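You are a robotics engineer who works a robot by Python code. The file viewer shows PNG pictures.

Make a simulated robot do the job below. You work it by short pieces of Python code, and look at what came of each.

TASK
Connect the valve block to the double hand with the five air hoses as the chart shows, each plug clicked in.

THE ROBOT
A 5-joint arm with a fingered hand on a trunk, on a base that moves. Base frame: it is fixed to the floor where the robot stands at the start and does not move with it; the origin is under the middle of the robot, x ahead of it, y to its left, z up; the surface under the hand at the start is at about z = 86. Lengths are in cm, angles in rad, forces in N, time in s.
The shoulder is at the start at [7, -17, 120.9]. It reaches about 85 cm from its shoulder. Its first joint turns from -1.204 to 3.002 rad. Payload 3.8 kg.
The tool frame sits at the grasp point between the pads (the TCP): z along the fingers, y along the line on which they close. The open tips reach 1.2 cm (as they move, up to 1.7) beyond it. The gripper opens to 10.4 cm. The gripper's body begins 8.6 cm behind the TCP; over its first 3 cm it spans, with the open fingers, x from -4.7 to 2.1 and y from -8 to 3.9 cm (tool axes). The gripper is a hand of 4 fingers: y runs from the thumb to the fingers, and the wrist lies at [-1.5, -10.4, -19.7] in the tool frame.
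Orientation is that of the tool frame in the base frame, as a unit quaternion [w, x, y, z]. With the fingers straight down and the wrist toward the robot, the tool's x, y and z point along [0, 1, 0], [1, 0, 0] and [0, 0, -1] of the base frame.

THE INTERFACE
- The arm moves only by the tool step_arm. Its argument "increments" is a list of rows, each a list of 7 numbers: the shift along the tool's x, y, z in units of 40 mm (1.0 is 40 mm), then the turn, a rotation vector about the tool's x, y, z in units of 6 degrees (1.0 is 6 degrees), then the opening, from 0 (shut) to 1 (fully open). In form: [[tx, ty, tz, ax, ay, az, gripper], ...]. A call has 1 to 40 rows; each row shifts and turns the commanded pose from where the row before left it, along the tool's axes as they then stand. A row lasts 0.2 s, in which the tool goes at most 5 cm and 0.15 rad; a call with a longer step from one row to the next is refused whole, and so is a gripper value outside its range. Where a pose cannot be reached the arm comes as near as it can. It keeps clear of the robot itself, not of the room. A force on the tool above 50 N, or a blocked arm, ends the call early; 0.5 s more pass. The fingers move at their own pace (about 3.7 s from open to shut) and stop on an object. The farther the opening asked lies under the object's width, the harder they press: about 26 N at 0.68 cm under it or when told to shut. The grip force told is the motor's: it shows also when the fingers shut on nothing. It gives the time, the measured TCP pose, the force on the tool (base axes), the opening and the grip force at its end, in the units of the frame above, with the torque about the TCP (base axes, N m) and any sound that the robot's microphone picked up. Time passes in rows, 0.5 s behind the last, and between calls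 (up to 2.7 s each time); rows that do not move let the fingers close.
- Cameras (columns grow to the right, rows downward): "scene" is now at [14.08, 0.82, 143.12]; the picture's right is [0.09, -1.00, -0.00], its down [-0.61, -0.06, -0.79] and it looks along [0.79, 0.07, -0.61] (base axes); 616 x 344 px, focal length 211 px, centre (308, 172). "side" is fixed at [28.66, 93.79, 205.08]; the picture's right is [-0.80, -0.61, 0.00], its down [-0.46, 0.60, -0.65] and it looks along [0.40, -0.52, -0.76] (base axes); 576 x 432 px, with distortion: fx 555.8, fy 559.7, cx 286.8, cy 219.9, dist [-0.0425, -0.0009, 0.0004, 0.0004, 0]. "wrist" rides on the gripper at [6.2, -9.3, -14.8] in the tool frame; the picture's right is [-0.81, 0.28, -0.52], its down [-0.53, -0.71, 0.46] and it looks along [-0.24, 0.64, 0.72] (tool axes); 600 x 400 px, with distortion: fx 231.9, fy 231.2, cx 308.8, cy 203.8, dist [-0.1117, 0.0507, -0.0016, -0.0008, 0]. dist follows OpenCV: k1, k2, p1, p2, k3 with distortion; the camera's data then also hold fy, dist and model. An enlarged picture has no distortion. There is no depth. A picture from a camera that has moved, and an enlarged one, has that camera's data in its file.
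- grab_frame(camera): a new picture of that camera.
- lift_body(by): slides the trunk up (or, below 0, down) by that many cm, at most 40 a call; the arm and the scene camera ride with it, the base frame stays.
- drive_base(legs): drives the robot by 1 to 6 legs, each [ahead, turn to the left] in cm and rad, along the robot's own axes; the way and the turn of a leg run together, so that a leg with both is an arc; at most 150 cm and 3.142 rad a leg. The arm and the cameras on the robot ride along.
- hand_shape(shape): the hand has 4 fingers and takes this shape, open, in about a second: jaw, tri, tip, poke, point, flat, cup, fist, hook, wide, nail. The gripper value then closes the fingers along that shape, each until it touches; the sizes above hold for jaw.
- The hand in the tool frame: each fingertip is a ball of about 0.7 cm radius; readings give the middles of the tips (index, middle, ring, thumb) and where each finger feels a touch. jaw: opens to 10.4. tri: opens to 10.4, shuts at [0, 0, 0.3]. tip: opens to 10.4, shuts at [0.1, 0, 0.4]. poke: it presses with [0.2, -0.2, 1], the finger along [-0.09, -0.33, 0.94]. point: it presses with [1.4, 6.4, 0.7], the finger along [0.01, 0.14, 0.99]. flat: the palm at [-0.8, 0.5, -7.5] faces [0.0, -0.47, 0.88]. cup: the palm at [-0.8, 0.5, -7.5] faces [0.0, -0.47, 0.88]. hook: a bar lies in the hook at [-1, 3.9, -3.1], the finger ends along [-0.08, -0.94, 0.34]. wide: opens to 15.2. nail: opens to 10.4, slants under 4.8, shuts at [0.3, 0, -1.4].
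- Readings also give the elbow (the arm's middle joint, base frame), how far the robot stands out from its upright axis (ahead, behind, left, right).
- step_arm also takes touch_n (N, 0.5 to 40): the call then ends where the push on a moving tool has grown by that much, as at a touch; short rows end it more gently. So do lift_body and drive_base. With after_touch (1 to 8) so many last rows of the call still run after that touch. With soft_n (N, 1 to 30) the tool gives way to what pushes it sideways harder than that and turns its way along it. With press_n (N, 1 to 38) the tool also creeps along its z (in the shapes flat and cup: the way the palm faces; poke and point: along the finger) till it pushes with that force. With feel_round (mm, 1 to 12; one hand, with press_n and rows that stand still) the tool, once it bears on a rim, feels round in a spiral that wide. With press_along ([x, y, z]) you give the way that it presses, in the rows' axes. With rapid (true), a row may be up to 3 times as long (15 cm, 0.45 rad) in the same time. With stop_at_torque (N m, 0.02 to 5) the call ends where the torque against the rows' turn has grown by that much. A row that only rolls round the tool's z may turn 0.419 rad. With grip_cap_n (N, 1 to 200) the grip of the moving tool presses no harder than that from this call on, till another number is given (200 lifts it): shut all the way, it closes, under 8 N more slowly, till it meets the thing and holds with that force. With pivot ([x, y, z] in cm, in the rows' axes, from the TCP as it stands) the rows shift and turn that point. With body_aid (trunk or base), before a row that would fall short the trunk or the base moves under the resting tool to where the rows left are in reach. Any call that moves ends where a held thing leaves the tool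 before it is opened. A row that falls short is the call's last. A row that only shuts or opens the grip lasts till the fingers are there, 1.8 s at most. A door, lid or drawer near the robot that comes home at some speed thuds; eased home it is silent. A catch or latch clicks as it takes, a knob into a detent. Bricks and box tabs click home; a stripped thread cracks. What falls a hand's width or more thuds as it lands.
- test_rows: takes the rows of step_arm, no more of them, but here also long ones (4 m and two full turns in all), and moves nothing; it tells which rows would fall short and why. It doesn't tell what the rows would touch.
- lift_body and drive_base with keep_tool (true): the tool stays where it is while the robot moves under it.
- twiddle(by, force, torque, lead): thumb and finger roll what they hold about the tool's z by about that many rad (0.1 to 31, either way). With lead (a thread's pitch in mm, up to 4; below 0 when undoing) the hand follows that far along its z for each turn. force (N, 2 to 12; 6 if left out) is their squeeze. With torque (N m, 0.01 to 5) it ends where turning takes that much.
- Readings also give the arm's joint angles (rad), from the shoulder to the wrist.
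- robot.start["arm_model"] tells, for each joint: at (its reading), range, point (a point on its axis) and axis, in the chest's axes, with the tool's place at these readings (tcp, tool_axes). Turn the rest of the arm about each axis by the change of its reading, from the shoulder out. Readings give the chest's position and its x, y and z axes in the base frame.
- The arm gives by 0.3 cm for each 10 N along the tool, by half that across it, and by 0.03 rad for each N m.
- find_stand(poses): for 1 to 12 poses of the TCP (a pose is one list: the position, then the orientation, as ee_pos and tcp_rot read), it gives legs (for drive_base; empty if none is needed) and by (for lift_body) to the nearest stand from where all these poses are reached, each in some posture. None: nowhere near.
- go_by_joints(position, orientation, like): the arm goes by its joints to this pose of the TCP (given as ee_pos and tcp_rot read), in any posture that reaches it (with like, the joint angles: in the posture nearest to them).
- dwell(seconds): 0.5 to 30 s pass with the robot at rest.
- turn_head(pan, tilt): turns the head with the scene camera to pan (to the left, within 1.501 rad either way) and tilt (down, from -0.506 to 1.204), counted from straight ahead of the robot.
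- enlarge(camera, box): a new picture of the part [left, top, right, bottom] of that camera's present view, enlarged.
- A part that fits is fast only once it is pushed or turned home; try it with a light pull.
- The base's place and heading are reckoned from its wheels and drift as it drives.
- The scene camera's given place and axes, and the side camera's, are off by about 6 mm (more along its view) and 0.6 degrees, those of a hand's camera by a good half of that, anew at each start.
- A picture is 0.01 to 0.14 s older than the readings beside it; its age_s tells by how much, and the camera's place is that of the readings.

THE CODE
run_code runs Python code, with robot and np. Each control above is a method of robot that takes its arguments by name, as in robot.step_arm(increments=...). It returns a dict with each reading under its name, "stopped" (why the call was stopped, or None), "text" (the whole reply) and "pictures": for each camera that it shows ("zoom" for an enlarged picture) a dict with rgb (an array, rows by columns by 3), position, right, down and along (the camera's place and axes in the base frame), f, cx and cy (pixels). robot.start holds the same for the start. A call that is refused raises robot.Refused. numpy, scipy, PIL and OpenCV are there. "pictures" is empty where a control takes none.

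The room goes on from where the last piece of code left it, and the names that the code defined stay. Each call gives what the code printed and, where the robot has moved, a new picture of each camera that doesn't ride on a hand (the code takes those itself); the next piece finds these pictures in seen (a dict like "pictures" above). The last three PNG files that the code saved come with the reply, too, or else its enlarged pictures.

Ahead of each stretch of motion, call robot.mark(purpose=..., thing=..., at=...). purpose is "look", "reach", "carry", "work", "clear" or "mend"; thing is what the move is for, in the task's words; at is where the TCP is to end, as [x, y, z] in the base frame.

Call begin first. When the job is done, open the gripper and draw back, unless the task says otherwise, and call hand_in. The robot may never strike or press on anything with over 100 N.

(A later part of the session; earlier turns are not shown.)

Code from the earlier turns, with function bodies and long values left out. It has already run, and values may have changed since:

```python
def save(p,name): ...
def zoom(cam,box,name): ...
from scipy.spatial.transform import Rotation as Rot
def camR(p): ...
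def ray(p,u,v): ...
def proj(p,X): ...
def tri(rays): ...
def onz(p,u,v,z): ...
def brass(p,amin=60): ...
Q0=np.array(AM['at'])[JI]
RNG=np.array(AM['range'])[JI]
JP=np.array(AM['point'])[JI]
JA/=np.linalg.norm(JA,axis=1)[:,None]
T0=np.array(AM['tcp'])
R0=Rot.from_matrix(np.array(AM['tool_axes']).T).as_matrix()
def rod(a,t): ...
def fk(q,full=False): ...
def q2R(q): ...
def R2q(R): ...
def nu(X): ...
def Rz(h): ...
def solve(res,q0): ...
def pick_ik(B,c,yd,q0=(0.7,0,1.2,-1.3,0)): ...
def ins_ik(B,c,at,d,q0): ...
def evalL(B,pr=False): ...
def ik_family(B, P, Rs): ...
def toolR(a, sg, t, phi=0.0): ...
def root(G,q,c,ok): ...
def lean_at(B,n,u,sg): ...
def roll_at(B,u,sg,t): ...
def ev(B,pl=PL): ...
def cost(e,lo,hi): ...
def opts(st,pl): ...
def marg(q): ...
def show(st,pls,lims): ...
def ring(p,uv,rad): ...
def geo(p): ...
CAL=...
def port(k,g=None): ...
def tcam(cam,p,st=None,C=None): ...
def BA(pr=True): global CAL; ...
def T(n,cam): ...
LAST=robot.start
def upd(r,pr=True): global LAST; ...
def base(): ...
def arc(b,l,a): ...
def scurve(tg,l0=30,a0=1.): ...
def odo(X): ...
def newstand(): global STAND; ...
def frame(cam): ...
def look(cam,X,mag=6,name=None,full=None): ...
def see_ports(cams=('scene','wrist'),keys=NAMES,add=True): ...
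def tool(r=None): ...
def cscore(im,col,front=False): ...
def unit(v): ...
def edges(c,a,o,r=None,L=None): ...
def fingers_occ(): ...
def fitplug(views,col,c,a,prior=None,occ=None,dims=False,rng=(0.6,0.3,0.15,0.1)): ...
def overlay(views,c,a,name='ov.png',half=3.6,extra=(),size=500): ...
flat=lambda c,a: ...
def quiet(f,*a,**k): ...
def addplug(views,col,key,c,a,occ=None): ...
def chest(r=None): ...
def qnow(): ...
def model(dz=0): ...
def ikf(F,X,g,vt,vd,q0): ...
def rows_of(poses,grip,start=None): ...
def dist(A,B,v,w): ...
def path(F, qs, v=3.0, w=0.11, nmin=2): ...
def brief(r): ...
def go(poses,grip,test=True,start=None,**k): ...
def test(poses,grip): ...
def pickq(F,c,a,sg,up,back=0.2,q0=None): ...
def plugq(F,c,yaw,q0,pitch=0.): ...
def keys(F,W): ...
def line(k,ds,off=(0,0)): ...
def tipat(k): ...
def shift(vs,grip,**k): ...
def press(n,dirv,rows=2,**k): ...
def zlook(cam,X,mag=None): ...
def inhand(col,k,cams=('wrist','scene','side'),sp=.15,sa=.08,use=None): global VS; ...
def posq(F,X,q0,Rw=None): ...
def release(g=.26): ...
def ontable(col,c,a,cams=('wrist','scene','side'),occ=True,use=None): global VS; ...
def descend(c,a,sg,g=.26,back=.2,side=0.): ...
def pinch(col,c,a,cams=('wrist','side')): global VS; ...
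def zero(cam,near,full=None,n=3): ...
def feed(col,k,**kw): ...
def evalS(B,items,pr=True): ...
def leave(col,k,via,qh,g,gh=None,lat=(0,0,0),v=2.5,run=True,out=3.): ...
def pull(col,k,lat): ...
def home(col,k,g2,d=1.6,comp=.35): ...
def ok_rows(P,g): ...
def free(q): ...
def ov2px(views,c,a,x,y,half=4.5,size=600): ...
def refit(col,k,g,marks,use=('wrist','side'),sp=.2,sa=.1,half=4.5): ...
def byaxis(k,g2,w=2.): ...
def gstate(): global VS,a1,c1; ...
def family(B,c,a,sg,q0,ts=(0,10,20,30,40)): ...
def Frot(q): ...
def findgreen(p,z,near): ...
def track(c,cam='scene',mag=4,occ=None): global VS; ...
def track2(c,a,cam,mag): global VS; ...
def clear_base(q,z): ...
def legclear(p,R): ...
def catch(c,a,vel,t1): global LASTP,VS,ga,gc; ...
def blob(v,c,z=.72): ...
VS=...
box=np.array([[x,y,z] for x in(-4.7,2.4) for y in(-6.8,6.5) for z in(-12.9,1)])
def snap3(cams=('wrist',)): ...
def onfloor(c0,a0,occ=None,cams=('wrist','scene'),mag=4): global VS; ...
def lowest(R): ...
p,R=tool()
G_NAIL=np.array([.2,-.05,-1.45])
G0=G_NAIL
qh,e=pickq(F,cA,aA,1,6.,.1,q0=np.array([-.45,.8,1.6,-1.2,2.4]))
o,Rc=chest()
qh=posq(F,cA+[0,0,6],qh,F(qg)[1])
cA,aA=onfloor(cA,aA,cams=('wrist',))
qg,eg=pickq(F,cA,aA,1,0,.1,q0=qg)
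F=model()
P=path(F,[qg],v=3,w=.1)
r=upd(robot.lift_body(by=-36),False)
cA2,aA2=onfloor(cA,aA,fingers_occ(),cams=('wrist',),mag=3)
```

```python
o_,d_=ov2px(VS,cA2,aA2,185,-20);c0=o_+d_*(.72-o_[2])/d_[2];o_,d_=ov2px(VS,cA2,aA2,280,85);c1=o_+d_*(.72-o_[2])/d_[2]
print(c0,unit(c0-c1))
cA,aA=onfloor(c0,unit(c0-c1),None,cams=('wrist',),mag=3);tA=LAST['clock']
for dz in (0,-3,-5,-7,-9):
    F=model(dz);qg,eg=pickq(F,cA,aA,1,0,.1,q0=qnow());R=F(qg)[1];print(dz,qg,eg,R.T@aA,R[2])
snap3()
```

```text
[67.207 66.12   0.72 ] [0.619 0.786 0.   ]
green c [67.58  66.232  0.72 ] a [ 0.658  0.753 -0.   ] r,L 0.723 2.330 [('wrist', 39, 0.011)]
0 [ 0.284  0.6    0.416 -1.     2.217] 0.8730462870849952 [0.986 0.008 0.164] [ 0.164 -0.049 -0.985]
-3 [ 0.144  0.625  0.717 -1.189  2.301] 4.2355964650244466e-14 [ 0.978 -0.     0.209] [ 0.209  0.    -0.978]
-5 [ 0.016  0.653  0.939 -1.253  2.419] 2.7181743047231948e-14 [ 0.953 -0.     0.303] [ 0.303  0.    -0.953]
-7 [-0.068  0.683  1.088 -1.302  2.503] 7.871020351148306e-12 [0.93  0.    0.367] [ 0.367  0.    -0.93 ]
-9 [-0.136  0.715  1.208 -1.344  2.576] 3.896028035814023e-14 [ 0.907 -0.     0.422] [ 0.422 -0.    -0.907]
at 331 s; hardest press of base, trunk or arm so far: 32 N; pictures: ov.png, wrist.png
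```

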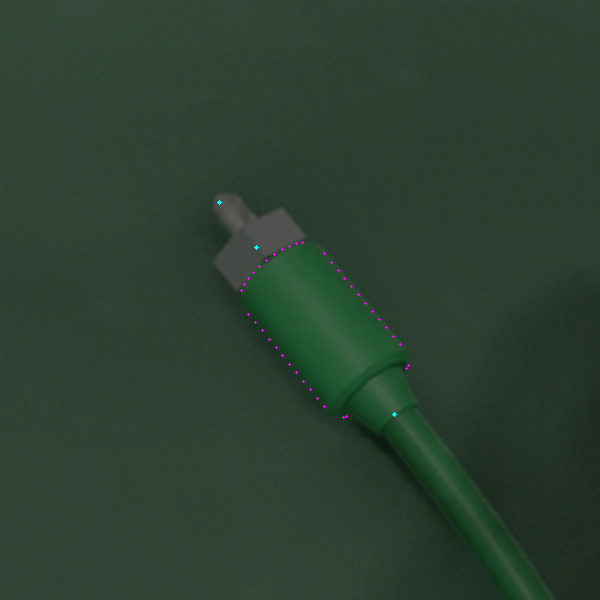

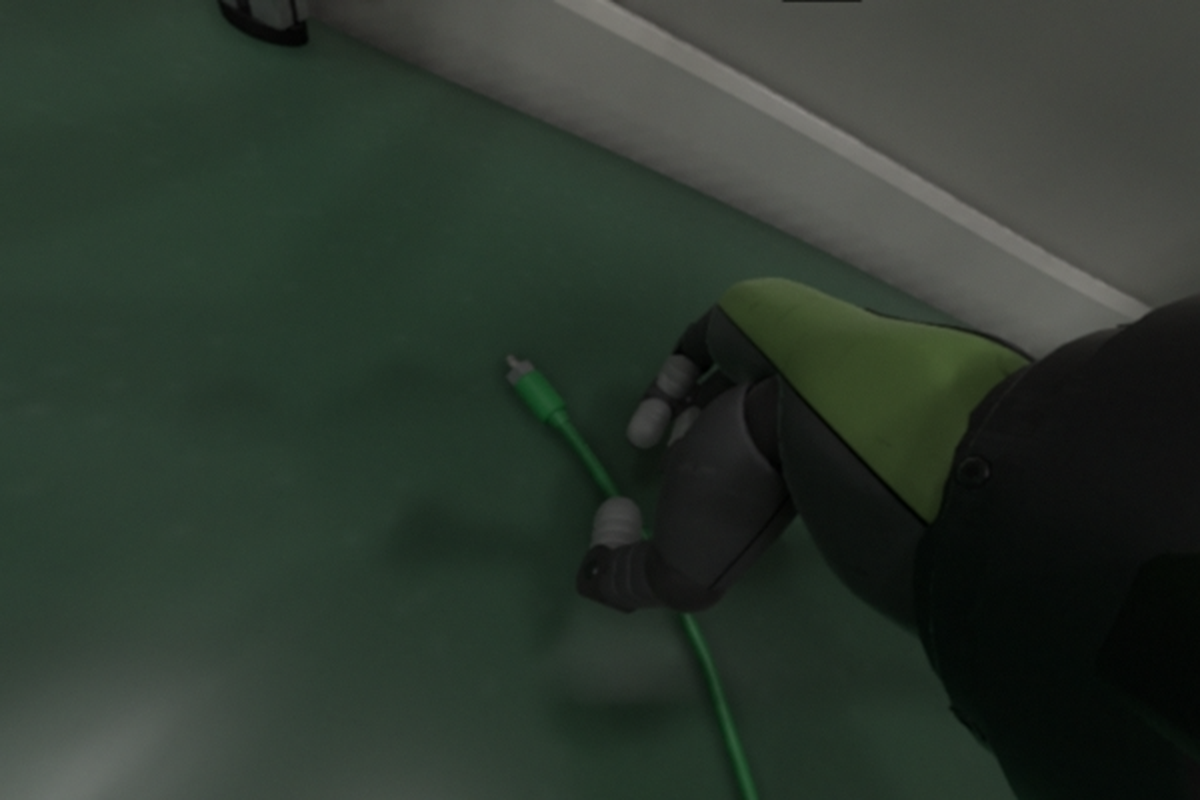

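```python
robot.mark(purpose='mend',thing='green air hose on the floor: pinch its plug',at=odo(cA))
F=model(-5);qh,e=pickq(F,cA,aA,1,1.9,.1,q0=qnow());print(qh,e)
F=model();P=path(F,[qh],v=3,w=.11);assert ok_rows(P,.25)
r=go(P,.25)
r=upd(robot.lift_body(by=-5),False);brief(r)
cA2,aA2=onfloor(cA,aA,fingers_occ(),cams=('wrist',),mag=3);print(cA2-cA,LAST['clock']-tA)
```

```text
[-0.065  0.681  1.081 -1.3    2.499] 4.95597634230787e-12
every row is in reach
t 332.8 pinch [67.479 66.197  7.584] F [-0.506  0.392  0.4  ] gap 2.71 grip 0.1 stopped None
   fingertips: [[0.19, 2.1, -1.4], [-0.9, -0.38, -4.69], [-2.48, -0.65, -5.49], [0.14, -2.15, -1.52]] | joint angles: [-0.061, 0.679, 0.0, 1.079, 0.0, -1.3, 2.499] | joints allow a turn about the tool's z of: [0.0, 0.0] | hardest press of base, trunk or arm so far: 32 N
   rows 7 err [-0.036  0.037 -0.037] [-0.002  0.    -0.001]
t 334.0 pinch [67.573 66.26   2.463] F [-0.024  0.097  0.3  ] gap 2.71 grip 0.1 stopped None
   fingertips: [[0.19, 2.1, -1.4], [-0.9, -0.38, -4.69], [-2.48, -0.65, -5.49], [0.14, -2.15, -1.52]] | joint angles: [-0.065, 0.681, 0.0, 1.086, 0.0, -1.304, 2.499] | hardest press of base, trunk or arm so far: 32 N
green c [68.26  66.264  0.72 ] a [ 0.735  0.678 -0.   ] r,L 0.724 2.330 [('wrist', 30, 0.009)]
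[0.68  0.033 0.   ] 3.8000000000000114
at 334 s; hardest press of base, trunk or arm so far: 32 N; pictures: scene, side, ov.png
```

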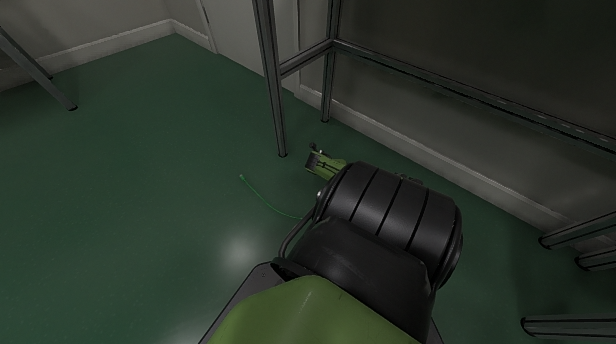

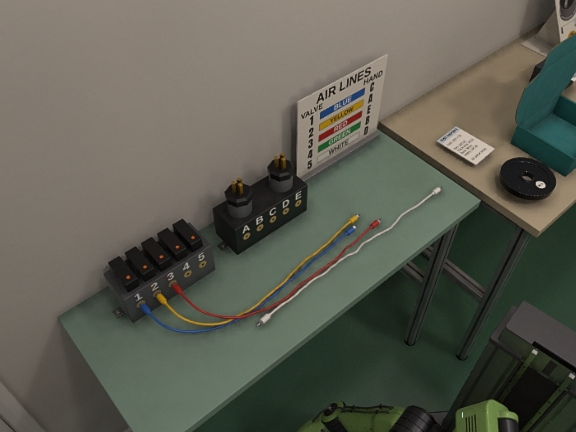

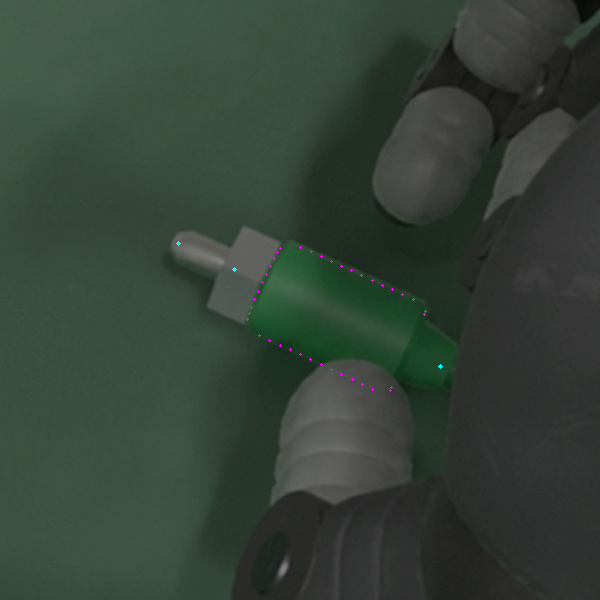

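```python
vel=(cA2-cA)/(LAST['clock']-tA);cA,aA=cA2,aA2;tA=LAST['clock']
cA,aA=onfloor(cA+vel*.5,aA,fingers_occ(),cams=('wrist',),mag=3)
cT=cA+vel*2.0;aT=Rz(-.04)@aA
F=model();S_=[pickq(F,cT,aT,1,h,.05) for h in (1.5,1.1,.75,.5,.32,.2,.1,0,-.1)];print(S_[-1])
assert S_[-1][1]<.1
r=go([F(s[0]) for s in S_],.27,touch_n=2.5)
cA2,aA2=onfloor(cT,aT,fingers_occ(),cams=('wrist',),mag=3);p,R=tool();d_=cA2-(p+R@G0);print('plug from pinch',d_@aA2,d_@R[:,1],d_[2])
if abs(d_@aA2)<.45 and abs(d_@R[:,1])<.7 and d_[2]>-.45:
    r=upd(robot.step_arm(increments=[[0,0,0,0,0,0,0.]]*2,grip_cap_n=6,press_n=3,press_along=[float(v) for v in R.T@[0,0,-1.]]),False);brief(r)
    cA2,aA2=onfloor(cA2,aA2,fingers_occ(),cams=('wrist',),mag=3);p,R=tool();gc,ga=R.T@(cA2-p),R.T@aA2;print(gc,ga)
```

```text
green c [68.298 66.273  0.72 ] a [ 0.742  0.671 -0.   ] r,L 0.724 2.330 [('wrist', 31, 0.008)]
(array([ 0.12 ,  0.646,  0.797, -1.28 ,  2.494]), np.float64(9.822871693916867e-12))
Traceback (most recent call last):
  File "code115", line 7, in <module>
    r=go([F(s[0]) for s in S_],.27,touch_n=2.5)
  File "code18", line 49, in go
    r=upd(robot.step_arm(increments=rows,**k),False);brief(r);p,R=tool()
          ~~~~~~~~~~~~~~^^^^^^^^^^^^^^^^^^^^^
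Refused: row 1 steps farther than a row can; nothing moved
at 334 s; hardest press of base, trunk or arm so far: 32 N; pictures: scene, side, ov.png
```

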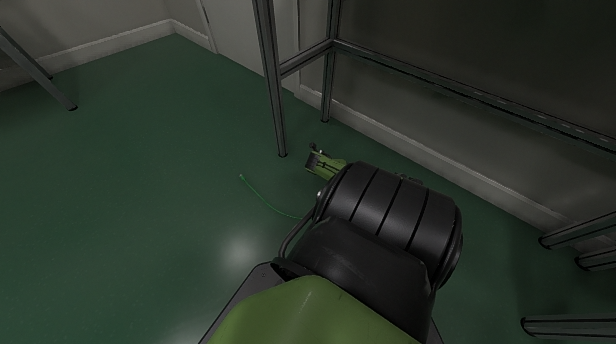

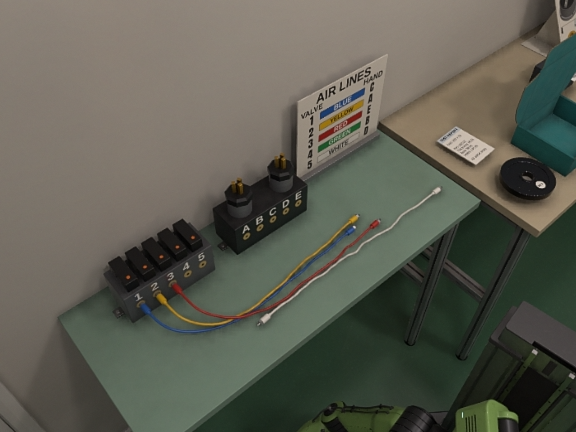

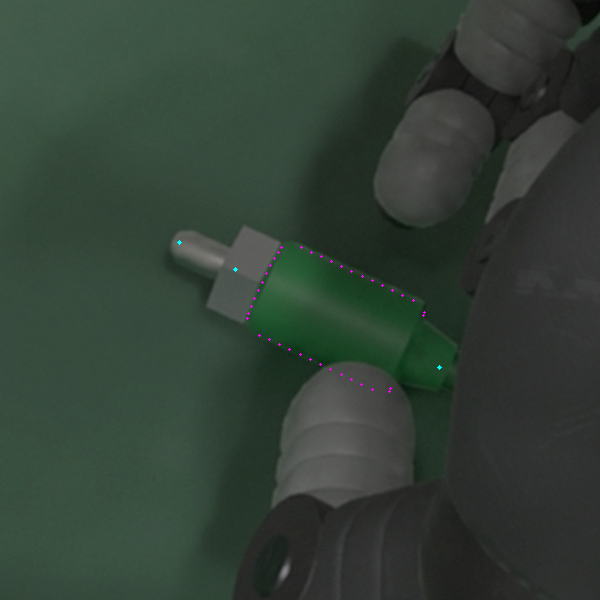

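```python
cA,aA=onfloor(cA+vel*.3,aA,fingers_occ(),cams=('wrist',),mag=3)
cT=cA+vel*1.6;aT=Rz(-.03)@aA
F=model();p,R=tool();X0=p+R@G0;a0=unit(np.cross([0,0,1.],R[:,1]));print(a0)
S_=[pickq(F,np.r_[(X0+(cT-X0)*w)[:2],.72],unit(a0+(aT-a0)*w),1,h,.05) for w,h in ((.3,1.6),(.65,1.35),(.9,1.05),(1,.75),(1,.5),(1,.32),(1,.2),(1,.1),(1,0),(1,-.1))];print(S_[-1])
assert S_[-1][1]<.1
r=go([F(s[0]) for s in S_],.27,touch_n=2.5)
cA2,aA2=onfloor(cT,aT,fingers_occ(),cams=('wrist',),mag=3);p,R=tool();d_=cA2-(p+R@G0);print('plug from pinch',d_@aA2,d_@R[:,1],d_[2])
if abs(d_@aA2)<.45 and abs(d_@R[:,1])<.7 and d_[2]>-.45:
    r=upd(robot.step_arm(increments=[[0,0,0,0,0,0,0.]]*2,grip_cap_n=6,press_n=3,press_along=[float(v) for v in R.T@[0,0,-1.]]),False);brief(r)
    cA2,aA2=onfloor(cA2,aA2,fingers_occ(),cams=('wrist',),mag=3);p,R=tool();gc,ga=R.T@(cA2-p),R.T@aA2;print(gc,ga)
```

```text
green c [68.296 66.274  0.72 ] a [ 0.743  0.669 -0.   ] r,L 0.724 2.330 [('wrist', 31, 0.011)]
[ 0.657  0.754 -0.   ]
(array([ 0.113,  0.646,  0.808, -1.28 ,  2.492]), np.float64(3.6820485025491465e-12))
t 336.6 pinch [68.494 66.13   0.788] F [-0.053 -0.63   0.3  ] gap 2.9 grip 0.1 stopped None
   fingertips: [[0.12, 2.15, -1.42], [-0.9, -0.38, -4.69], [-2.48, -0.65, -5.49], [0.27, -2.23, -1.55]] | touch: [-, -, -, [-0.24, -2.4, -0.8]] | joint angles: [0.113, 0.648, 0.0, 0.805, 0.0, -1.279, 2.492] | joints allow a turn about the tool's z of: [0.0, 0.0] | hardest press of base, trunk or arm so far: 32 N
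   rows 10 err [-0.05  -0.127  0.168] [-0.001 -0.     0.001]
green c [68.84  66.353  0.72 ] a [0.785 0.619 0.   ] r,L 0.722 2.330 [('wrist', 32, 0.013)]
plug from pinch 0.41006859587583505 0.05353565496291345 -0.06823783036788178
t 338.5 pinch [68.463 66.132  0.788] F [0.389 0.094 1.1  ] gap 1.01 grip 3.0 stopped None
   mean force: [0.2, -0.05, 0.8] | fingertips: [[0.3, 1.1, -1.25], [-0.91, -0.46, -5.3], [-2.52, -0.61, -6.07], [0.28, -1.43, -1.44]] | touch: [[0.29, 0.62, -1.35], -, -, [0.19, -0.89, -1.36]] | joint angles: [0.113, 0.646, 0.0, 0.805, 0.0, -1.279, 2.491] | joints allow a turn about the tool's z of: [0.0, 0.0] | hardest press of base, trunk or arm so far: 32 N
green c [68.724 66.507  0.72 ] a [ 0.768  0.64  -0.   ] r,L 0.724 2.330 [('wrist', 29, 0.005)]
[ 0.597 -0.166 -1.245] [0.948 0.009 0.318]
at 338 s; hardest press of base, trunk or arm so far: 32 N; pictures: scene, side, ov.png
```

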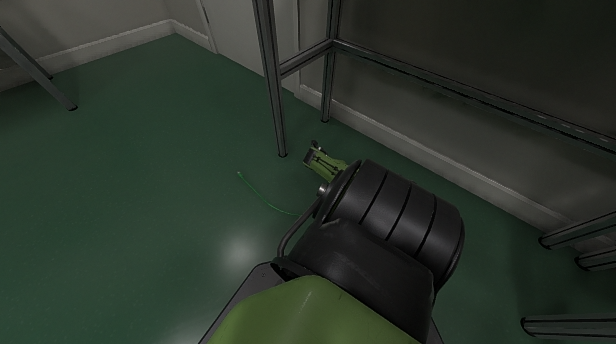

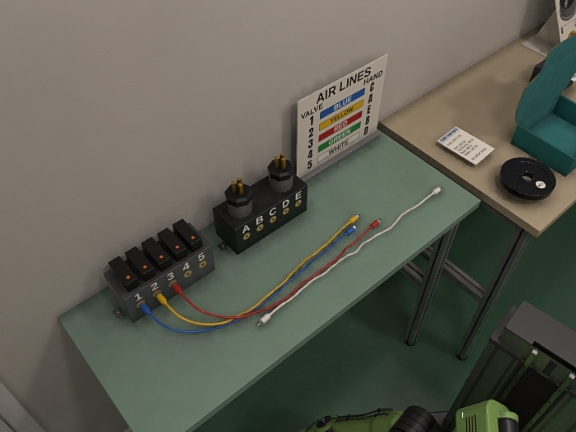

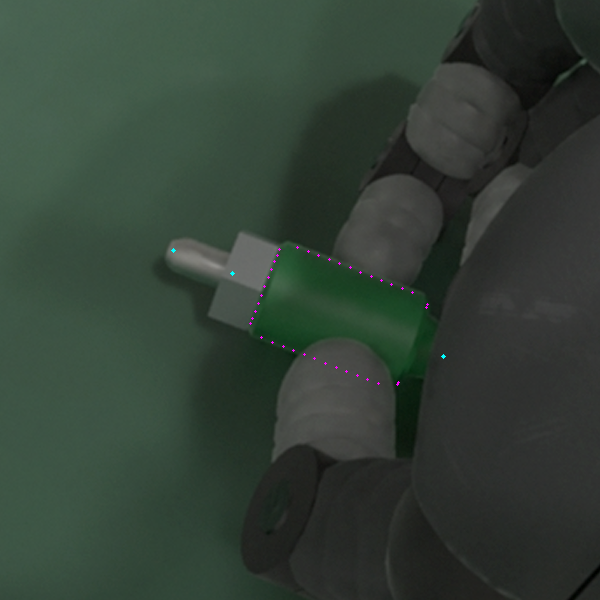

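```python
def armpts(q,dz=0):
    o,Rc=chest();return np.array([o+Rc@x+[0,0,dz] for x in fk(q,True)[2]])
def held(col='green'):
    global VS,gc,ga
    p,R=tool();c0=p+R@gc;a0=R@ga;VS=[look('wrist',c0+a0*.5,3.5)];ft=np.array(LAST['fingertips']);ym=(ft[0,1]+ft[3,1])/2+.03
    c1,a1=quiet(fitplug,VS,col,c0,a0,lambda c,a:[(R[:,1]@(c-p)-ym)/.03,(R[:,1]@a)/.04],fingers_occ());gc,ga=R.T@(c1-p),R.T@a1
    m=(ft[0]+ft[3])/2;w=np.cross(ga,[0,1,0])*np.sign(ga[0])
    print('held',gc,ga,'lean %.0f'%np.degrees(np.arcsin(ga[2])),'ahead %.2f out %.2f'%((gc-m)@ga,(gc-m)@w));overlay(VS,c1,a1,half=4.5,size=600)
F=model();p,R=tool();X0=p+R@gc
for yaw in (50,70,90,110):
  for pit in (0,.4,.8):
    q=plugq(F,[41,72,30],np.radians(yaw),np.array([-.2,.4,2.,-1.2,1.7]),pit);print(yaw,pit,q,armpts(q)[2:4].round().tolist(),(F(q)[0]+box@F(q)[1].T)[:,0].max().round(1))
```

```text
IK miss 5.514710601572069 [-0.14   0.573  2.423 -2.007  2.755]
50 0 [-0.14   0.573  2.423 -2.007  2.755] [[45.0, 40.0, 31.0], [31.0, 62.0, 44.0]] 46.7
IK miss 0.03606452700948682 [-0.159  0.634  2.474 -2.007  2.813]
50 0.4 [-0.159  0.634  2.474 -2.007  2.813] [[46.0, 40.0, 32.0], [31.0, 60.0, 45.0]] 47.4
IK miss 4.059933299293407 [-0.367  0.832  2.503 -1.66   3.002]
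50 0.8 [-0.367  0.832  2.503 -1.66   3.002] [[52.0, 37.0, 37.0], [33.0, 58.0, 43.0]] 49.0
IK miss 4.550325500136069 [-0.148  0.65   2.415 -2.007  2.337]
70 0 [-0.148  0.65   2.415 -2.007  2.337] [[47.0, 41.0, 32.0], [32.0, 62.0, 44.0]] 49.0
70 0.4 [-0.22   0.709  2.49  -1.927  2.561] [[49.0, 39.0, 34.0], [32.0, 59.0, 45.0]] 48.8
IK miss 3.3485008084680543 [-0.497  1.004  2.498 -1.487  3.002]
70 0.8 [-0.497  1.004  2.498 -1.487  3.002] [[56.0, 37.0, 42.0], [35.0, 56.0, 43.0]] 50.3
IK miss 2.3515927680522486 [-0.143  0.707  2.436 -2.007  1.986]
90 0 [-0.143  0.707  2.436 -2.007  1.986] [[48.0, 41.0, 33.0], [33.0, 62.0, 45.0]] 49.2
90 0.4 [-0.361  0.866  2.508 -1.726  2.441] [[53.0, 37.0, 38.0], [34.0, 58.0, 44.0]] 49.5
IK miss 3.6913624307609822 [-0.603  1.197  2.486 -1.365  3.002]
90 0.8 [-0.603  1.197  2.486 -1.365  3.002] [[58.0, 39.0, 47.0], [36.0, 56.0, 43.0]] 50.8
110 0 [-0.167  0.758  2.474 -1.949  1.723] [[50.0, 41.0, 35.0], [33.0, 61.0, 46.0]] 49.5
IK miss 0.22117309916320524 [-0.719  1.429  2.495 -1.368  2.833]
110 0.4 [-0.719  1.429  2.495 -1.368  2.833] [[60.0, 42.0, 54.0], [37.0, 56.0, 43.0]] 51.7
IK miss 4.956820546062804 [-0.641  1.303  2.469 -1.291  2.898]
110 0.8 [-0.641  1.303  2.469 -1.291  2.898] [[59.0, 40.0, 50.0], [37.0, 57.0, 43.0]] 50.7
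at 338 s; hardest press of base, trunk or arm so far: 32 N; pictures: none, as the robot has not moved
```

```python
def desc(F,q,dz=0):
    q=np.array(q,float);p,R=F(q);a=R@ga;print(q.round(2),'plug',(p+R@gc).round(1),'yaw %.0f pitch %.0f'%(np.degrees(np.arctan2(a[1],a[0])),np.degrees(np.arcsin(a[2]))),'down in tool',(-R[2]).round(2),'elb/wr',armpts(q,dz)[2:4].round().tolist(),'maxn',(p+box@R.T)[:,0].max().round(1))
for q in [(.25,.35,1.5,-1.3,2.6),(.25,.35,1.5,-1.3,2.2),(.25,.35,1.5,-1.3,1.8),(.2,.3,1.3,-1.2,2.2),(.2,.3,1.3,-1.2,1.8),(.2,.25,1.8,-1.2,1.8),(.3,.25,1.8,-1.2,1.6)]: desc(F,q)
```

```text
[ 0.25  0.35  1.5  -1.3   2.6 ] plug [39.6 92.1 15.6] yaw 49 pitch 17 down in tool [-0.5   0.66  0.56] elb/wr [[36.0, 51.0, 29.0], [34.0, 79.0, 32.0]] maxn 47.4
[ 0.25  0.35  1.5  -1.3   2.2 ] plug [38.3 91.8 15.1] yaw 73 pitch 17 down in tool [-0.54  0.49  0.68] elb/wr [[36.0, 51.0, 29.0], [34.0, 79.0, 32.0]] maxn 48.3
[ 0.25  0.35  1.5  -1.3   1.8 ] plug [37.2 91.2 14.4] yaw 95 pitch 12 down in tool [-0.49  0.32  0.81] elb/wr [[36.0, 51.0, 29.0], [34.0, 79.0, 32.0]] maxn 47.7
[ 0.2  0.3  1.3 -1.2  2.2] plug [37.9 87.3  5.3] yaw 72 pitch 8 down in tool [-0.41  0.5   0.77] elb/wr [[35.0, 49.0, 28.0], [34.0, 77.0, 24.0]] maxn 48.1
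[ 0.2  0.3  1.3 -1.2  1.8] plug [36.9 86.6  4.7] yaw 93 pitch 3 down in tool [-0.35  0.38  0.86] elb/wr [[35.0, 49.0, 28.0], [34.0, 77.0, 24.0]] maxn 47.5
[ 0.2   0.25  1.8  -1.2   1.8 ] plug [28.1 92.7 24. ] yaw 101 pitch 31 down in tool [-0.74  0.34  0.58] elb/wr [[33.0, 49.0, 28.0], [29.0, 76.0, 37.0]] maxn 39.9
[ 0.3   0.25  1.8  -1.2   1.6 ] plug [27.3 95.6 29. ] yaw 114 pitch 33 down in tool [-0.77  0.19  0.61] elb/wr [[33.0, 52.0, 29.0], [28.0, 78.0, 40.0]] maxn 39.9
at 338 s; hardest press of base, trunk or arm so far: 32 N; pictures: none, as the robot has not moved
```

```python
qo=np.array([.17,.36,1.68,-1.25,1.95]);desc(F,qo)
q1=posq(F,p+R@G0+[0,0,3],qnow());q2=posq(F,np.array([53,72,11.]),(q1+qo)/2);desc(F,q2)
P=path(F,[q1,q2,qo],v=3.2,w=.1);assert ok_rows(P,0.);print(min(legclear(*x) for x in P))
robot.mark(purpose='mend',thing='green air hose, lift it from the floor back onto the table',at=odo(P[-1][0]))
r=go(P,0.);held();snap3()
```

```text
[ 0.17  0.36  1.68 -1.25  1.95] plug [35.6 91.  18.4] yaw 91 pitch 22 down in tool [-0.63  0.36  0.69] elb/wr [[37.0, 49.0, 28.0], [33.0, 76.0, 33.0]] maxn 46.5
[-0.24  0.67  1.77 -1.49  2.45] plug [53.  72.5 11. ] yaw 67 pitch 8 down in tool [-0.45  0.16  0.88] elb/wr [[48.0, 38.0, 33.0], [42.0, 66.0, 28.0]] maxn 59.9
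every row is in reach
16.489285128746577
t 343.4 pinch [35.891 90.797 18.268] F [-0.647  0.975  0.2  ] gap 1.04 grip 3.1 stopped None
   fingertips: [[0.42, 1.03, -1.28], [-1.05, -0.26, -5.36], [-2.56, -0.58, -6.2], [0.27, -1.52, -1.5]] | touch: [[0.34, 0.6, -1.29], -, -, [0.28, -0.88, -1.32]] | joint angles: [0.173, 0.363, 0.0, 1.676, 0.0, -1.244, 1.953] | joints allow a turn about the tool's z of: [0.0, 0.0] | hardest press of base, trunk or arm so far: 32 N
   rows 19 err [0.107 0.223 0.01 ] [ 0.004 -0.001 -0.   ]
held [ 0.548 -0.224 -1.117] [ 0.851 -0.071  0.52 ] lean 31 ahead 0.31 out 0.13
at 343 s; hardest press of base, trunk or arm so far: 32 N; pictures: scene, side, ov.png, wrist.png
```

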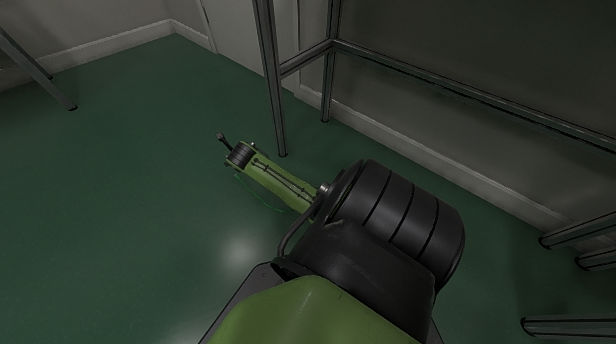

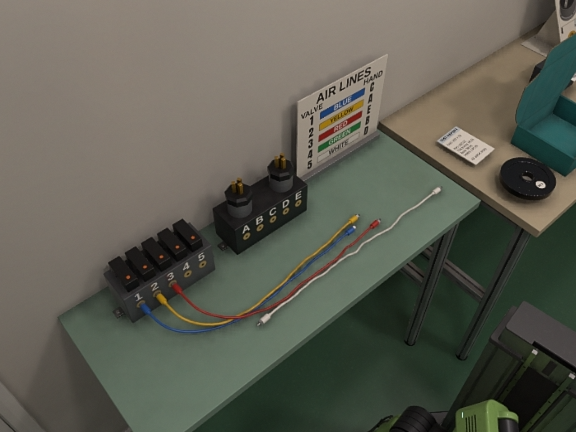

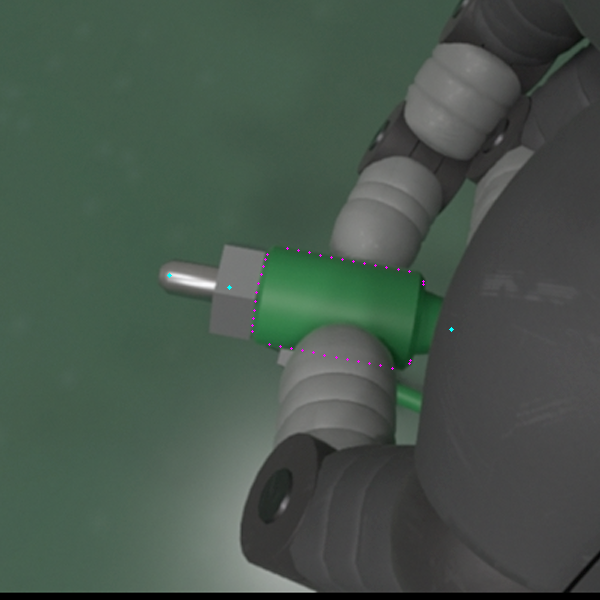

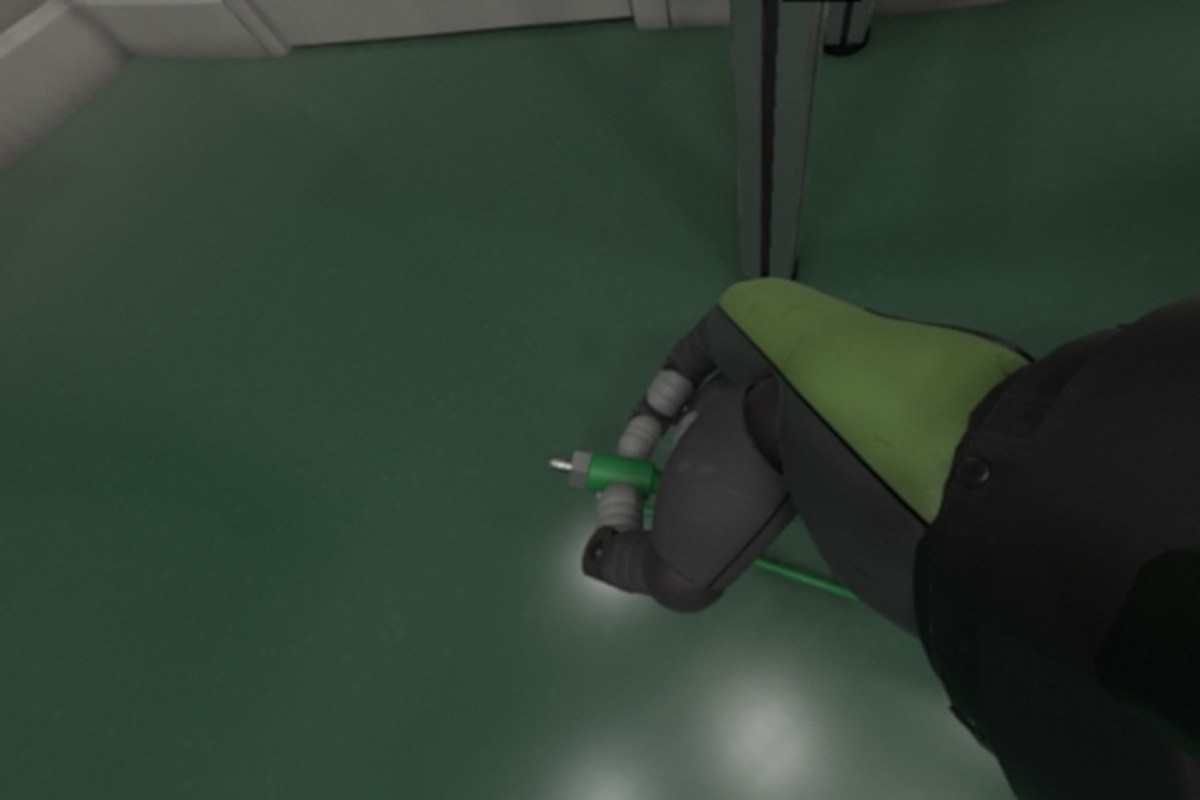

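```python
r=upd(robot.step_arm(increments=[[0,0,0,0,0,0,0.]],grip_cap_n=11),False);brief(r);held()
r=upd(robot.lift_body(by=40),False);brief(r);held();snap3()
```

```text
t 344.1 pinch [35.899 90.809 18.298] F [-1.555 -0.376  1.   ] gap 0.84 grip 4.9 stopped None
   mean force: [0.22, 0.26, -0.32] | fingertips: [[0.42, 1.03, -1.28], [-0.88, -0.33, -5.64], [-2.51, -0.45, -6.31], [0.3, -1.41, -1.4]] | touch: [[0.25, 0.56, -1.32], -, -, [0.3, -0.85, -1.3]] | joint angles: [0.173, 0.363, 0.0, 1.676, 0.0, -1.244, 1.953] | joints allow a turn about the tool's z of: [0.0, 0.0] | hardest press of base, trunk or arm so far: 32 N
held [ 0.535 -0.167 -1.041] [ 0.847 -0.065  0.528] lean 32 ahead 0.30 out 0.16
t 349.8 pinch [35.855 90.819 58.258] F [ 0.539  0.748 -0.8  ] gap 0.75 grip 5.4 stopped None
   fingertips: [[0.24, 1.0, -1.19], [-0.85, -0.28, -5.65], [-2.47, -0.48, -6.36], [0.3, -1.41, -1.4]] | touch: [[0.27, 0.59, -1.23], -, -, [0.39, -0.91, -1.41]] | joint angles: [0.175, 0.361, 0.0, 1.672, 0.0, -1.243, 1.951] | hardest press of base, trunk or arm so far: 32 N
held [ 0.611 -0.168 -1.199] [ 0.982 -0.084  0.171] lean 10 ahead 0.35 out 0.04
at 351 s; hardest press of base, trunk or arm so far: 32 N; pictures: scene, side, ov.png, wrist.png
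```

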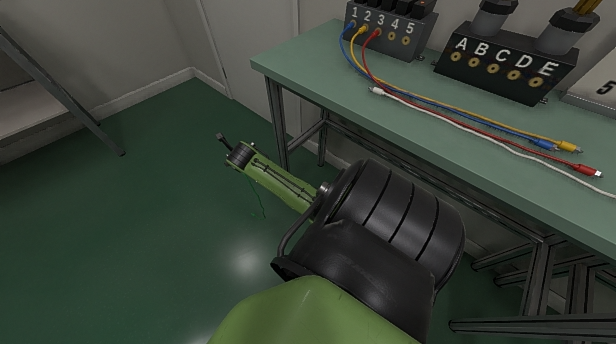

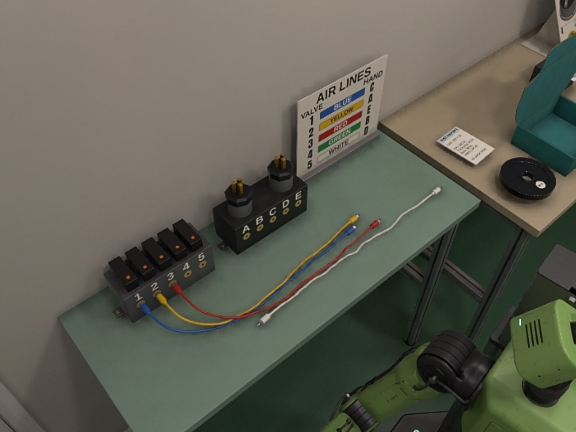

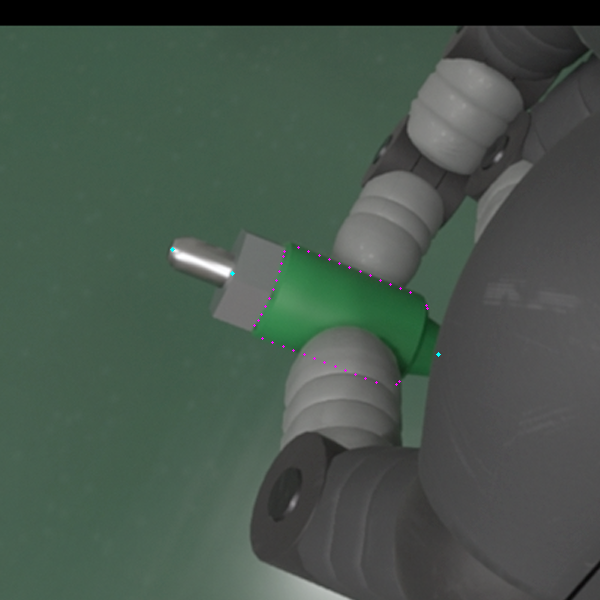

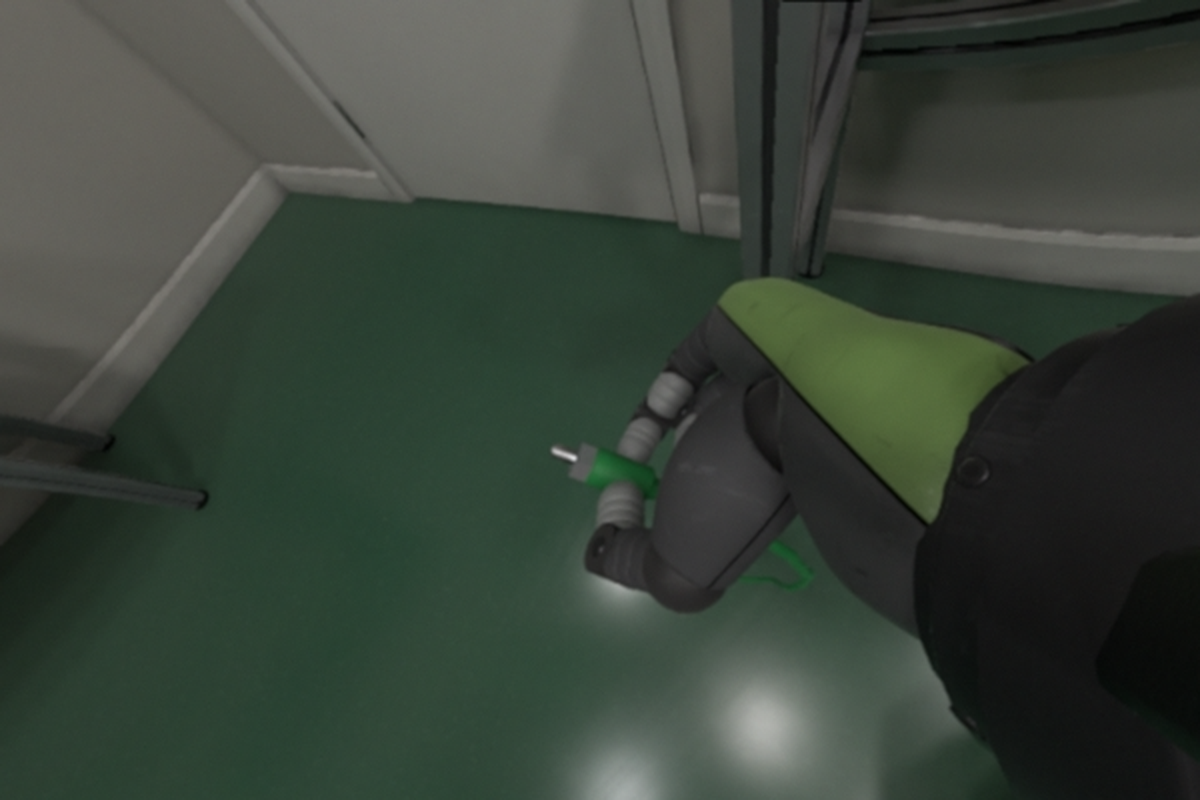

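```python
F=model(40);q=qnow()
def hangq(F,X,dn,q0,w=4.):
    return solve(lambda q:np.r_[F(q)[0]+F(q)[1]@G0-X,w*(-F(q)[1][2]-unit(dn)),.3*(q-q0)],q0)[0]
for X,dn in [((37,85,125),(-.8,.1,.6)),((42,70,155),(-.9,0,.3)),((62,42,160),(-.9,0,.3)),((74,15,160),(-.9,0,.3)),((76,8,156),(-.9,0,.3)),((77,25,138),(-.85,0,.45)),((77,42,118),(-.7,0,.7)),((77,54,100),(-.5,0,.85)),((77,60,88),(-.3,0,.95))]:
    q=hangq(F,np.array(X,float),np.array(dn),q);desc(F,q,40)
```

```text
[ 0.35  0.59  2.36 -1.88  1.9 ] plug [ 36.8  85.4 125.2] yaw 104 pitch 44 down in tool [-0.8   0.1   0.59] elb/wr [[43.0, 54.0, 114.0], [31.0, 68.0, 135.0]] maxn 46.3
[ 1.04  0.95  2.51 -2.01  1.41] plug [ 44.2  76.  158. ] yaw 144 pitch 46 down in tool [-0.82 -0.54  0.2 ] elb/wr [[51.0, 61.0, 132.0], [34.0, 57.0, 155.0]] maxn 52.9
[ 1.73  1.57  2.35 -2.01 -0.01] plug [ 63.4  41.2 168.8] yaw 90 pitch 1 down in tool [-0.15 -0.94  0.3 ] elb/wr [[60.0, 43.0, 142.0], [43.0, 37.0, 164.0]] maxn 68.4
[ 1.9   2.1   1.89 -1.98  1.08] plug [ 74.3  15.2 160.3] yaw 30 pitch 61 down in tool [-0.95 -0.01  0.31] elb/wr [[58.0, 26.0, 137.0], [54.0, 19.0, 164.0]] maxn 79.0
[ 2.01  2.17  1.78 -1.79  1.  ] plug [ 76.3   8.2 156.3] yaw 25 pitch 61 down in tool [-0.95  0.    0.32] elb/wr [[57.0, 24.0, 134.0], [56.0, 13.0, 160.0]] maxn 80.6
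[ 2.97  1.69  1.76 -2.01 -0.33] plug [ 80.2  22.6 138.4] yaw 92 pitch 50 down in tool [-0.88 -0.27  0.4 ] elb/wr [[60.0, 40.0, 136.0], [62.0, 12.0, 141.0]] maxn 87.2
[ 2.15  1.83  0.09 -2.01 -1.12] plug [ 76.7  42.1 117.8] yaw 169 pitch 29 down in tool [-0.61  0.2   0.77] elb/wr [[60.0, 35.0, 137.0], [88.0, 33.0, 133.0]] maxn 89.3
[ 2.82  2.13  0.03 -1.47 -1.27] plug [ 76.7  54.  100. ] yaw 160 pitch 31 down in tool [-0.67 -0.28  0.69] elb/wr [[56.0, 34.0, 123.0], [81.0, 35.0, 108.0]] maxn 89.3
[ 2.97  2.27  0.03 -1.14 -1.5 ] plug [76.  56.  89.7] yaw 148 pitch 22 down in tool [-0.54 -0.31  0.78] elb/wr [[53.0, 36.0, 118.0], [75.0, 37.0, 100.0]] maxn 86.9
at 351 s; hardest press of base, trunk or arm so far: 32 N; pictures: none, as the robot has not moved
```

```python
def FB(B):
    Rb=Rz(B[2]);o=np.array([B[0],B[1],B[3]])
    def F(q): p,R=fk(q);return Rb@p+o,Rb@R
    return F
def fam(B,X,N=60000,seed=0):
    # all postures with the pinch at X: sample tool orientations, keep those near the arm's constraint, polish
    Rs=Rot.random(N,random_state=seed).as_matrix();Rs=Rs[(Rs[:,2,2]<.1)&(Rs[:,2,0]>0.05)&(np.abs(Rs[:,2,1])<.75)]
    q,c,ok=ik_family(B,np.array(X,float)-Rs@G0,Rs);m=ok&(np.abs(c)<.03)&~((q[:,0]<-.3)&(q[:,1]<.1));return q[m],Rs[m]
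def dp(B,W,q0,yaw_end=None):
    L=[fam(B,X) for X,_ in W];print([len(l[0]) for l in L]);cost=np.zeros(1);prev=q0[None];back=[]
    for i,((q,Rs),(X,dn)) in enumerate(zip(L,W)):
        d=-Rs[:,2,:];own=3*(d[:,1]**2)+1.5*((d-unit(np.array(dn)))**2).sum(1)
        if i==len(W)-1:
            own=own*8
            if yaw_end is not None: own+=15*((Rs[:,:,1]-[np.sin(yaw_end),-np.cos(yaw_end),0])**2).sum(1)
        T=cost[None]+(((q[:,None]-prev[None])*[1,1,.7,.7,.7])**2).sum(2);back.append(T.argmin(1));cost=T.min(1)+own;prev=q
    j=cost.argmin();print('cost',cost[j]);out=[]
    for (q,_),bk in zip(L[::-1],back[::-1]): out.append(q[j]);j=bk[j]
    return out[::-1]
def descB(B,q):
    p,R=FB(B)(q);a=R@ga;el=Rz(B[2])@fk(q,True)[2][2]+[B[0],B[1],B[3]]
    print(q.round(2),(p+R@G0).round(),'yaw %.0f pitch %.0f'%(np.degrees(np.arctan2(a[1],a[0])),np.degrees(np.arcsin(a[2]))),'down',(-R[2]).round(2),'elbow',el.round())
Wl=[((75,12,157),(-.9,0,.3)),((77,25,138),(-.85,0,.45)),((77,42,118),(-.7,0,.7)),((77,54,100),(-.5,0,.85)),((77,60,88),(-.3,0,.95))]
for B,W in [((*base(),139.4),[((40,85,125),(-.8,0,.6)),((45,70,157),(-.9,0,.3)),((62,42,159),(-.9,0,.3))]+Wl),((*base(),148.),[((40,85,130),(-.8,0,.6)),((45,70,157),(-.9,0,.3)),((62,42,159),(-.9,0,.3))]+Wl),((15,48.7,.62,143.),[((80,45,159),(-.9,0,.3))]+Wl),((15,48.7,.62,148.),[((80,45,159),(-.9,0,.3))]+Wl)]:
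    print(B)
    try:
        for q in dp(B,W,qnow(),np.pi/2): descB(B,q)
    except Exception as e: print(e)
```

```text
(np.float64(10.527434041134022), np.float64(29.548302428346133), np.float64(1.7124004486359319), 139.4)
[31, 8, 0, 0, 0, 0, 63, 84]
attempt to get argmin of an empty sequence
(np.float64(10.527434041134022), np.float64(29.548302428346133), np.float64(1.7124004486359319), 148.0)
[42, 1, 0, 0, 0, 0, 84, 32]
attempt to get argmin of an empty sequence
(15, 48.7, 0.62, 143.0)
[11, 0, 3, 37, 165, 116]
attempt to get argmin of an empty sequence
(15, 48.7, 0.62, 148.0)
[18, 0, 1, 68, 161, 85]
attempt to get argmin of an empty sequence
at 351 s; hardest press of base, trunk or arm so far: 32 N; pictures: none, as the robot has not moved
```

```python
def fkv(Q):
    N=len(Q);R=np.tile(np.eye(3),(N,1,1));t=np.zeros((N,3));pts=[];ax=[]
    for i in range(5):
        pts.append(R@JP[i]+t);ax.append(R@JA[i]);Ri=Rot.from_rotvec(np.outer(Q[:,i]-Q0[i],unit(JA[i]))).as_matrix()
        t=np.einsum('nij,nj->ni',R,JP[i]-Ri@JP[i])+t;R=R@Ri
    return R@T0+t,R@R0,np.stack(pts,1),np.stack(ax,1)
def fam(B,X,N=9000,seed=0,filt=True):
    rg=np.random.default_rng(seed);Q=rg.uniform(RNG[:,0]+.06,RNG[:,1]-.06,(N,5));Rb=Rz(B[2]);x=Rb.T@(np.array(X,float)-[B[0],B[1],B[3]])
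    for it in range(14):
        p,R,pts,ax=fkv(Q);p=p+R@G0;J=np.cross(ax[:,:3],p[:,None]-pts[:,:3]).transpose(0,2,1);e=x-p
        dq=np.linalg.solve(J.transpose(0,2,1)@J+4*np.eye(3),np.einsum('nji,nj->ni',J,e)[...,None])[...,0];Q[:,:3]=np.clip(Q[:,:3]+np.clip(dq,-.5,.5),RNG[:3,0]+.06,RNG[:3,1]-.06)
    p,R,pts,ax=fkv(Q);Rs=Rb@R;m=(np.linalg.norm(p+R@G0-x,axis=1)<.3)&~((Q[:,0]<-.3)&(Q[:,1]<.1))&(Q[:,2]>.5)
    if filt: m&=(Rs[:,2,2]<.5)&(Rs[:,2,0]>-0.1)&(np.abs(Rs[:,2,1])<.8)
    return Q[m],Rs[m]
for B,W in [((*base(),139.4),[((40,85,125),(-.8,0,.6)),((45,75,157),(-.9,0,.3)),((66,45,159),(-.9,0,.3))]+Wl),((15,48.7,.62,139.4),[((80,45,159),(-.9,0,.3))]+Wl)]:
    print(B)
    try:
        for q in dp(B,W,qnow(),np.pi/2): descB(B,q)
    except Exception as e: print(e)
```

```text
(np.float64(10.527434041134022), np.float64(29.548302428346133), np.float64(1.7124004486359319), 139.4)
[823, 289, 0, 72, 0, 0, 123, 624]
attempt to get argmin of an empty sequence
(15, 48.7, 0.62, 139.4)
[567, 0, 59, 704, 1205, 1147]
attempt to get argmin of an empty sequence
at 351 s; hardest press of base, trunk or arm so far: 32 N; pictures: none, as the robot has not moved
```

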